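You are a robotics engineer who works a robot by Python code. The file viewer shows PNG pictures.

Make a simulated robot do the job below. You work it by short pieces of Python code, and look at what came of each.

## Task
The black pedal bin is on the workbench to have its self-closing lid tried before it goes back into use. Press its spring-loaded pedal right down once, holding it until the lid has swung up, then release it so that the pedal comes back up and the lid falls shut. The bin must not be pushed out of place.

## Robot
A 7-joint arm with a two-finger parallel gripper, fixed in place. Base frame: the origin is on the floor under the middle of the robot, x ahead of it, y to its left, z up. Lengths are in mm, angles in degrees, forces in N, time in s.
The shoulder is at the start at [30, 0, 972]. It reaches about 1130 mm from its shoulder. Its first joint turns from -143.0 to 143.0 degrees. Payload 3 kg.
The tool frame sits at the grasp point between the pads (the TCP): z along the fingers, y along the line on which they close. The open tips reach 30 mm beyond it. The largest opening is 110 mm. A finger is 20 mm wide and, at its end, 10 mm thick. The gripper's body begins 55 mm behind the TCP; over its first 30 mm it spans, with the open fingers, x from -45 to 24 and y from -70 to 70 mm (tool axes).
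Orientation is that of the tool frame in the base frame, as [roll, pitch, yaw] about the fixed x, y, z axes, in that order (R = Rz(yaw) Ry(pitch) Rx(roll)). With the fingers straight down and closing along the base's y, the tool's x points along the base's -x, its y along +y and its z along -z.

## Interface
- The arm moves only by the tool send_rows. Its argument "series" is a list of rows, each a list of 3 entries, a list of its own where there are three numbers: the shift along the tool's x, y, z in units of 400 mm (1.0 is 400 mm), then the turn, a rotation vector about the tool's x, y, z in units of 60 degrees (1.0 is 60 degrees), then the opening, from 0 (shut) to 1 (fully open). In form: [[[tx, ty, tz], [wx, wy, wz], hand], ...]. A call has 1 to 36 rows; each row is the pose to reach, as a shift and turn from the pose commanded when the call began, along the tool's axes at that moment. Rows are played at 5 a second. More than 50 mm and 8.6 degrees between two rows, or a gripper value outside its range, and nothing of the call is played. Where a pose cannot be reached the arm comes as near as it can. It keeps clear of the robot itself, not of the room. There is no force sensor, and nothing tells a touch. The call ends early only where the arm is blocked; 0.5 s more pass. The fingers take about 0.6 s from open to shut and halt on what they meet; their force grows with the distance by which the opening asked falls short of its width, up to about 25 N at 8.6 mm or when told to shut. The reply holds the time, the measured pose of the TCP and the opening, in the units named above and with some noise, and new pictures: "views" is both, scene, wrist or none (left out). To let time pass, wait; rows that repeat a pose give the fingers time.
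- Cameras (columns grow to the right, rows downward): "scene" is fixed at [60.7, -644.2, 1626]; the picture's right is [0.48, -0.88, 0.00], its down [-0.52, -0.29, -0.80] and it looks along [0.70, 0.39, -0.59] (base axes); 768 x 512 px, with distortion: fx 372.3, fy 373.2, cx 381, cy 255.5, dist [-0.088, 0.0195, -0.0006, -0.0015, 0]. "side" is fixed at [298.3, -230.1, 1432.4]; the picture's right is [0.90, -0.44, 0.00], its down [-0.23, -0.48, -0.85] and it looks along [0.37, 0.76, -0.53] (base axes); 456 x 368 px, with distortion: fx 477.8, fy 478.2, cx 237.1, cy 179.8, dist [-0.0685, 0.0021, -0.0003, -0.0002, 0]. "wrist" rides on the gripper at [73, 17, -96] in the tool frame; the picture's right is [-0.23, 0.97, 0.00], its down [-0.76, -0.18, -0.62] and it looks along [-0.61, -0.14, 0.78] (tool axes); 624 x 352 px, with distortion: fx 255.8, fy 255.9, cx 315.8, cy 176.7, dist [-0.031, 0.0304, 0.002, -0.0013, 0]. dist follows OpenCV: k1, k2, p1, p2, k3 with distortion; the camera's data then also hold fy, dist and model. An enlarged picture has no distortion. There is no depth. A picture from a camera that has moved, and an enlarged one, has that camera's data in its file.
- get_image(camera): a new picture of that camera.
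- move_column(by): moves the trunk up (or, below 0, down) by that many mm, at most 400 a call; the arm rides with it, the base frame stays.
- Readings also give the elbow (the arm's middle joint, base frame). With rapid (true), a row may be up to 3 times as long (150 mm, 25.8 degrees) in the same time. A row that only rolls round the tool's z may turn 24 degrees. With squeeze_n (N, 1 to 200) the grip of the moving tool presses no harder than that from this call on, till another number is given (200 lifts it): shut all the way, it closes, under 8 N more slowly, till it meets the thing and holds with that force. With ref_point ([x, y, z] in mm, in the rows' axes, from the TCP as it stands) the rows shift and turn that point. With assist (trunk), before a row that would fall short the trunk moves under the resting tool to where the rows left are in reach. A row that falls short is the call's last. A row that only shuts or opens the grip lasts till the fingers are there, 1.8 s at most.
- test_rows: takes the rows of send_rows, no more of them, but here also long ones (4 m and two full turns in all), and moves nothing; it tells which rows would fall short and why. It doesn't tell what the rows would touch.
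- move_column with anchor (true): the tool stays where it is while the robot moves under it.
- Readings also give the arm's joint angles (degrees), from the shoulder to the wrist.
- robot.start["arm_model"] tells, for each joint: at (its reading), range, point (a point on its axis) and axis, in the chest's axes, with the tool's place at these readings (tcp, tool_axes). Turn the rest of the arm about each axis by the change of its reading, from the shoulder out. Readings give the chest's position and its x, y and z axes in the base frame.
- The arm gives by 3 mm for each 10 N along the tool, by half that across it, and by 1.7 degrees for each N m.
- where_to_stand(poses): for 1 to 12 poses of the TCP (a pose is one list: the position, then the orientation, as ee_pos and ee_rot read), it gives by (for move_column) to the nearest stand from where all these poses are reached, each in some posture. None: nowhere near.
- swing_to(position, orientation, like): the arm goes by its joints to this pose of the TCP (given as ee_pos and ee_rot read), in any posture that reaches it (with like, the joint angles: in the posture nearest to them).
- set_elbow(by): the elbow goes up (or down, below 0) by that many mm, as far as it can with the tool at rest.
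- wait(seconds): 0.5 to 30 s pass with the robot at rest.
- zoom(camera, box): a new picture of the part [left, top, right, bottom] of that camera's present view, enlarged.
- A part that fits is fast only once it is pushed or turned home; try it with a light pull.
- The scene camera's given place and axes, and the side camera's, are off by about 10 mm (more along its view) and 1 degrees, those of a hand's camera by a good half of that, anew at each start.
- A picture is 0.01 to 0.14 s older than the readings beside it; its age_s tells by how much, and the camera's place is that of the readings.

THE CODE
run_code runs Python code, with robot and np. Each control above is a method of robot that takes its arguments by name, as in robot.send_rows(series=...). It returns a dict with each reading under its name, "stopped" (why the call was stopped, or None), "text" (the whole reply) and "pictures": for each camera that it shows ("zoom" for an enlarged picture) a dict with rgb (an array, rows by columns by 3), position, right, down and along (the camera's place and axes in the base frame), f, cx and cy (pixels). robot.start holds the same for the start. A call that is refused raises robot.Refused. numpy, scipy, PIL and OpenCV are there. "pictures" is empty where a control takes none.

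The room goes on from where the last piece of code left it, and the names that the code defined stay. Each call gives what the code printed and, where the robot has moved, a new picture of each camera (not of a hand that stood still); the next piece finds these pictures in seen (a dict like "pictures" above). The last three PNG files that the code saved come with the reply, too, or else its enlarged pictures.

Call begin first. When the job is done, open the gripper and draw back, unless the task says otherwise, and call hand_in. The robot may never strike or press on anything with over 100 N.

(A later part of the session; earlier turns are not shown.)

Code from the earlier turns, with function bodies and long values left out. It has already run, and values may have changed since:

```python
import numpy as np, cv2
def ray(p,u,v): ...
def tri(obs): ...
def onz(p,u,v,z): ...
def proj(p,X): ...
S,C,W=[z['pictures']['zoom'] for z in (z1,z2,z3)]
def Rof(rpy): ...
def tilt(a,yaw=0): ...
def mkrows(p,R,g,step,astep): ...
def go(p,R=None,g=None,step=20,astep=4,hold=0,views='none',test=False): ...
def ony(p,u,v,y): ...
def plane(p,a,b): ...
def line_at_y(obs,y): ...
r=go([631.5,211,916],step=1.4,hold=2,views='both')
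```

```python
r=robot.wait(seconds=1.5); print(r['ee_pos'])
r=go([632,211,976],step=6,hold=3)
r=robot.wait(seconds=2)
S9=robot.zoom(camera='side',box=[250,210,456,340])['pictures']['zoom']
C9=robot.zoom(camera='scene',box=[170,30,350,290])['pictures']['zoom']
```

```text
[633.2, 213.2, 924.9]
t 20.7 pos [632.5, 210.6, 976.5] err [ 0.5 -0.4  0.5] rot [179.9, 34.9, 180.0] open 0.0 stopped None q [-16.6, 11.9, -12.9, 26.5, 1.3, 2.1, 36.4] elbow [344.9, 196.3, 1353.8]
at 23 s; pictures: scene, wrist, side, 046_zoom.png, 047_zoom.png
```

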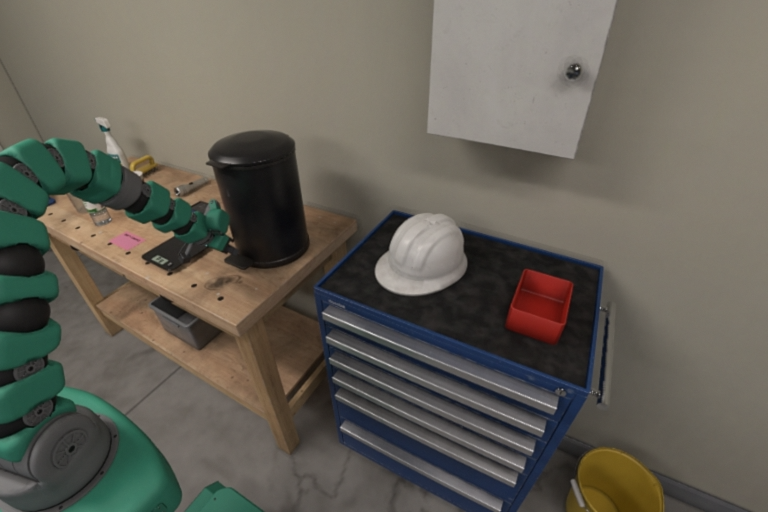

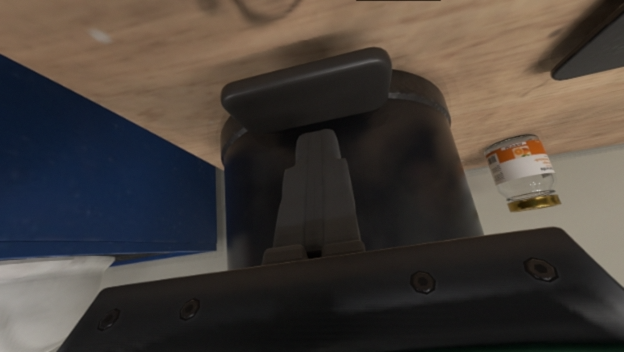

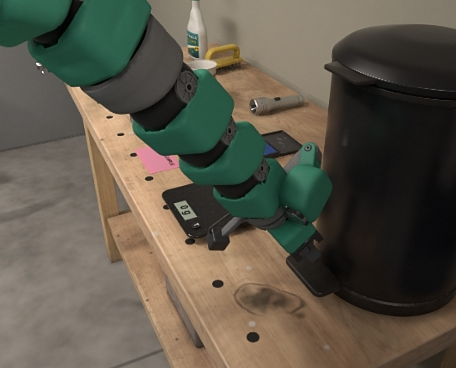

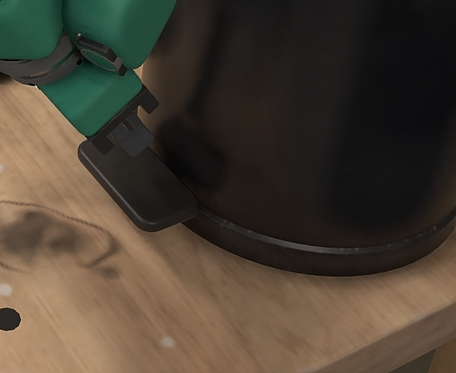

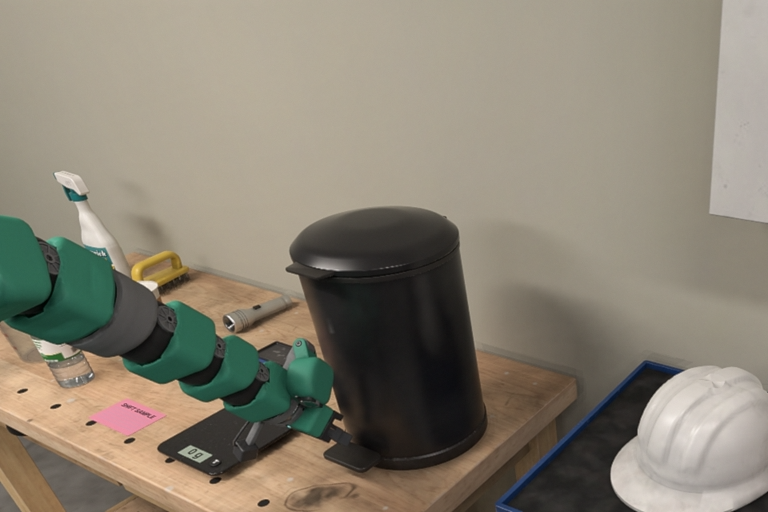

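```python
r=go([545,212,1000],step=15)
r=go([480,212,1080],tilt(30),step=20)
r=go([480,212,1080],g=1.0,hold=3)
r=go([430,300,1150],tilt(0),hold=2)
Sf=robot.zoom(camera='side',box=[270,220,380,310])['pictures']['zoom']
Cf=robot.zoom(camera='scene',box=[190,120,330,290])['pictures']['zoom']
def g(a): return cv2.GaussianBlur(cv2.cvtColor(np.asarray(a['rgb']),cv2.COLOR_RGB2GRAY),(0,0),1).astype(np.float32)
print('pedal shift px',cv2.phaseCorrelate(g(S),g(Sf)))
print('bin shift px',cv2.phaseCorrelate(g(C)[20:470,210:560].copy(),g(Cf)[20:470,210:560].copy()))
print('mean abs diff',np.abs(g(S)-g(Sf)).mean(),np.abs(g(C)-g(Cf))[20:470,210:560].mean())
```

```text
t 24.6 pos [544.3, 213.6, 1001.3] err [-0.7  1.6  1.3] rot [179.9, 35.0, 179.9] open 0.0 stopped None q [-25.8, 8.1, -12.6, 31.2, 4.2, 0.4, 38.3] elbow [266.5, 210.6, 1386.8]
t 26.4 pos [479.6, 213.9, 1078.7] err [-0.4  1.9 -1.3] rot [-179.9, 30.1, -179.9] open 0.0 stopped None q [-30.5, 3.4, -9.5, 31.7, 2.7, 6.0, 35.5] elbow [203.8, 173.6, 1456.3]
t 28.2 pos [479.7, 214.1, 1079.0] err [-0.3  2.1 -1. ] rot [179.9, 29.9, -179.8] open 109.8 stopped None q [-30.4, 3.4, -9.5, 31.6, 2.7, 6.1, 35.4] elbow [203.8, 173.6, 1456.3]
t 30.6 pos [428.8, 300.6, 1151.0] err [-1.2  0.6  1. ] rot [-179.9, -0.1, -179.9] open 109.8 stopped None q [-36.1, 6.8, -0.7, 21.2, 1.3, 25.0, 36.2] elbow [255.3, 172.2, 1496.5]
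pedal shift px ((-0.11925787215895411, 0.41457206863876195), 0.9391524012247722)
bin shift px ((-0.018913793227739006, -0.011280970561870163), 0.9860231206446518)
mean abs diff 2.2013016 2.2099683
at 31 s; pictures: scene, wrist, side, 053_zoom.png, 054_zoom.png
```

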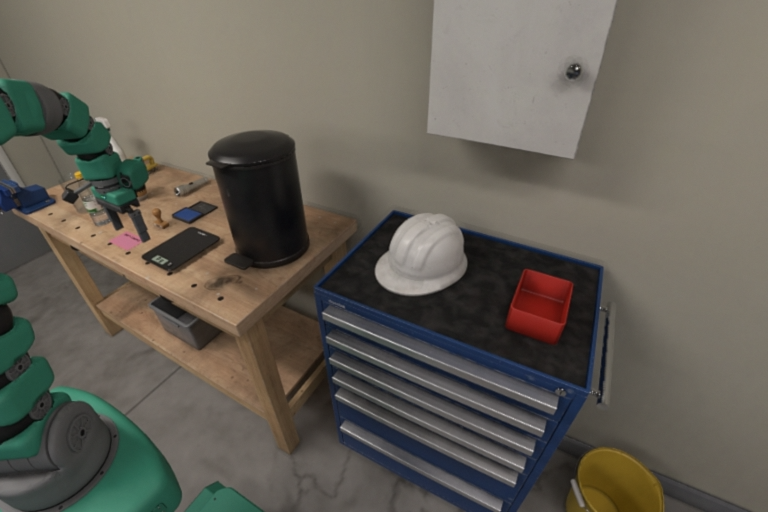

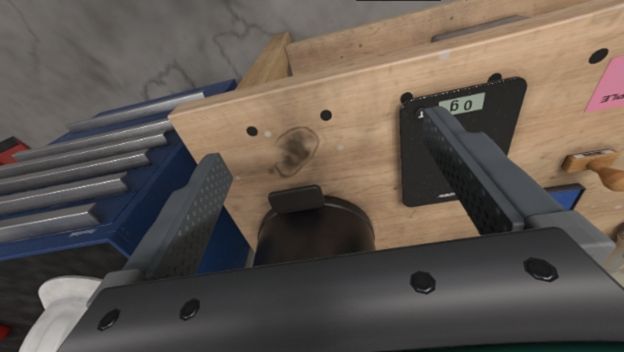

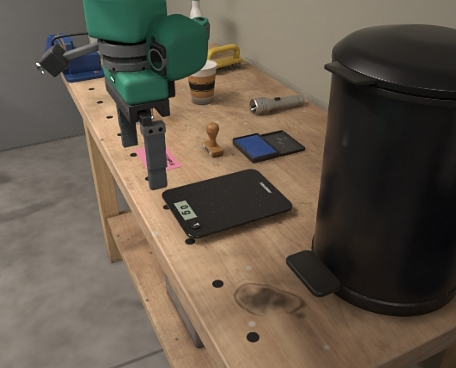

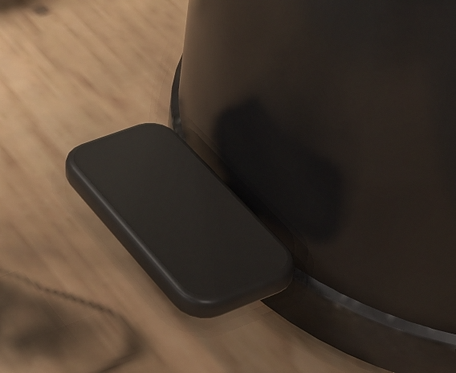

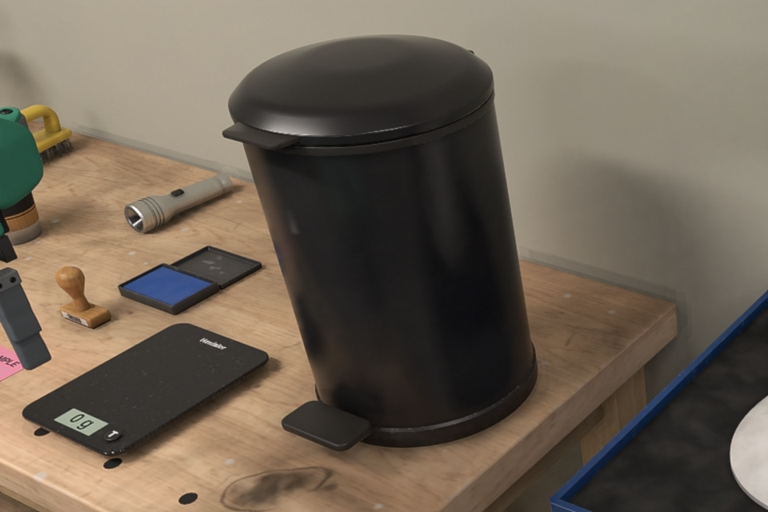

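Request:
hand_in()

```text
Handed in.
```

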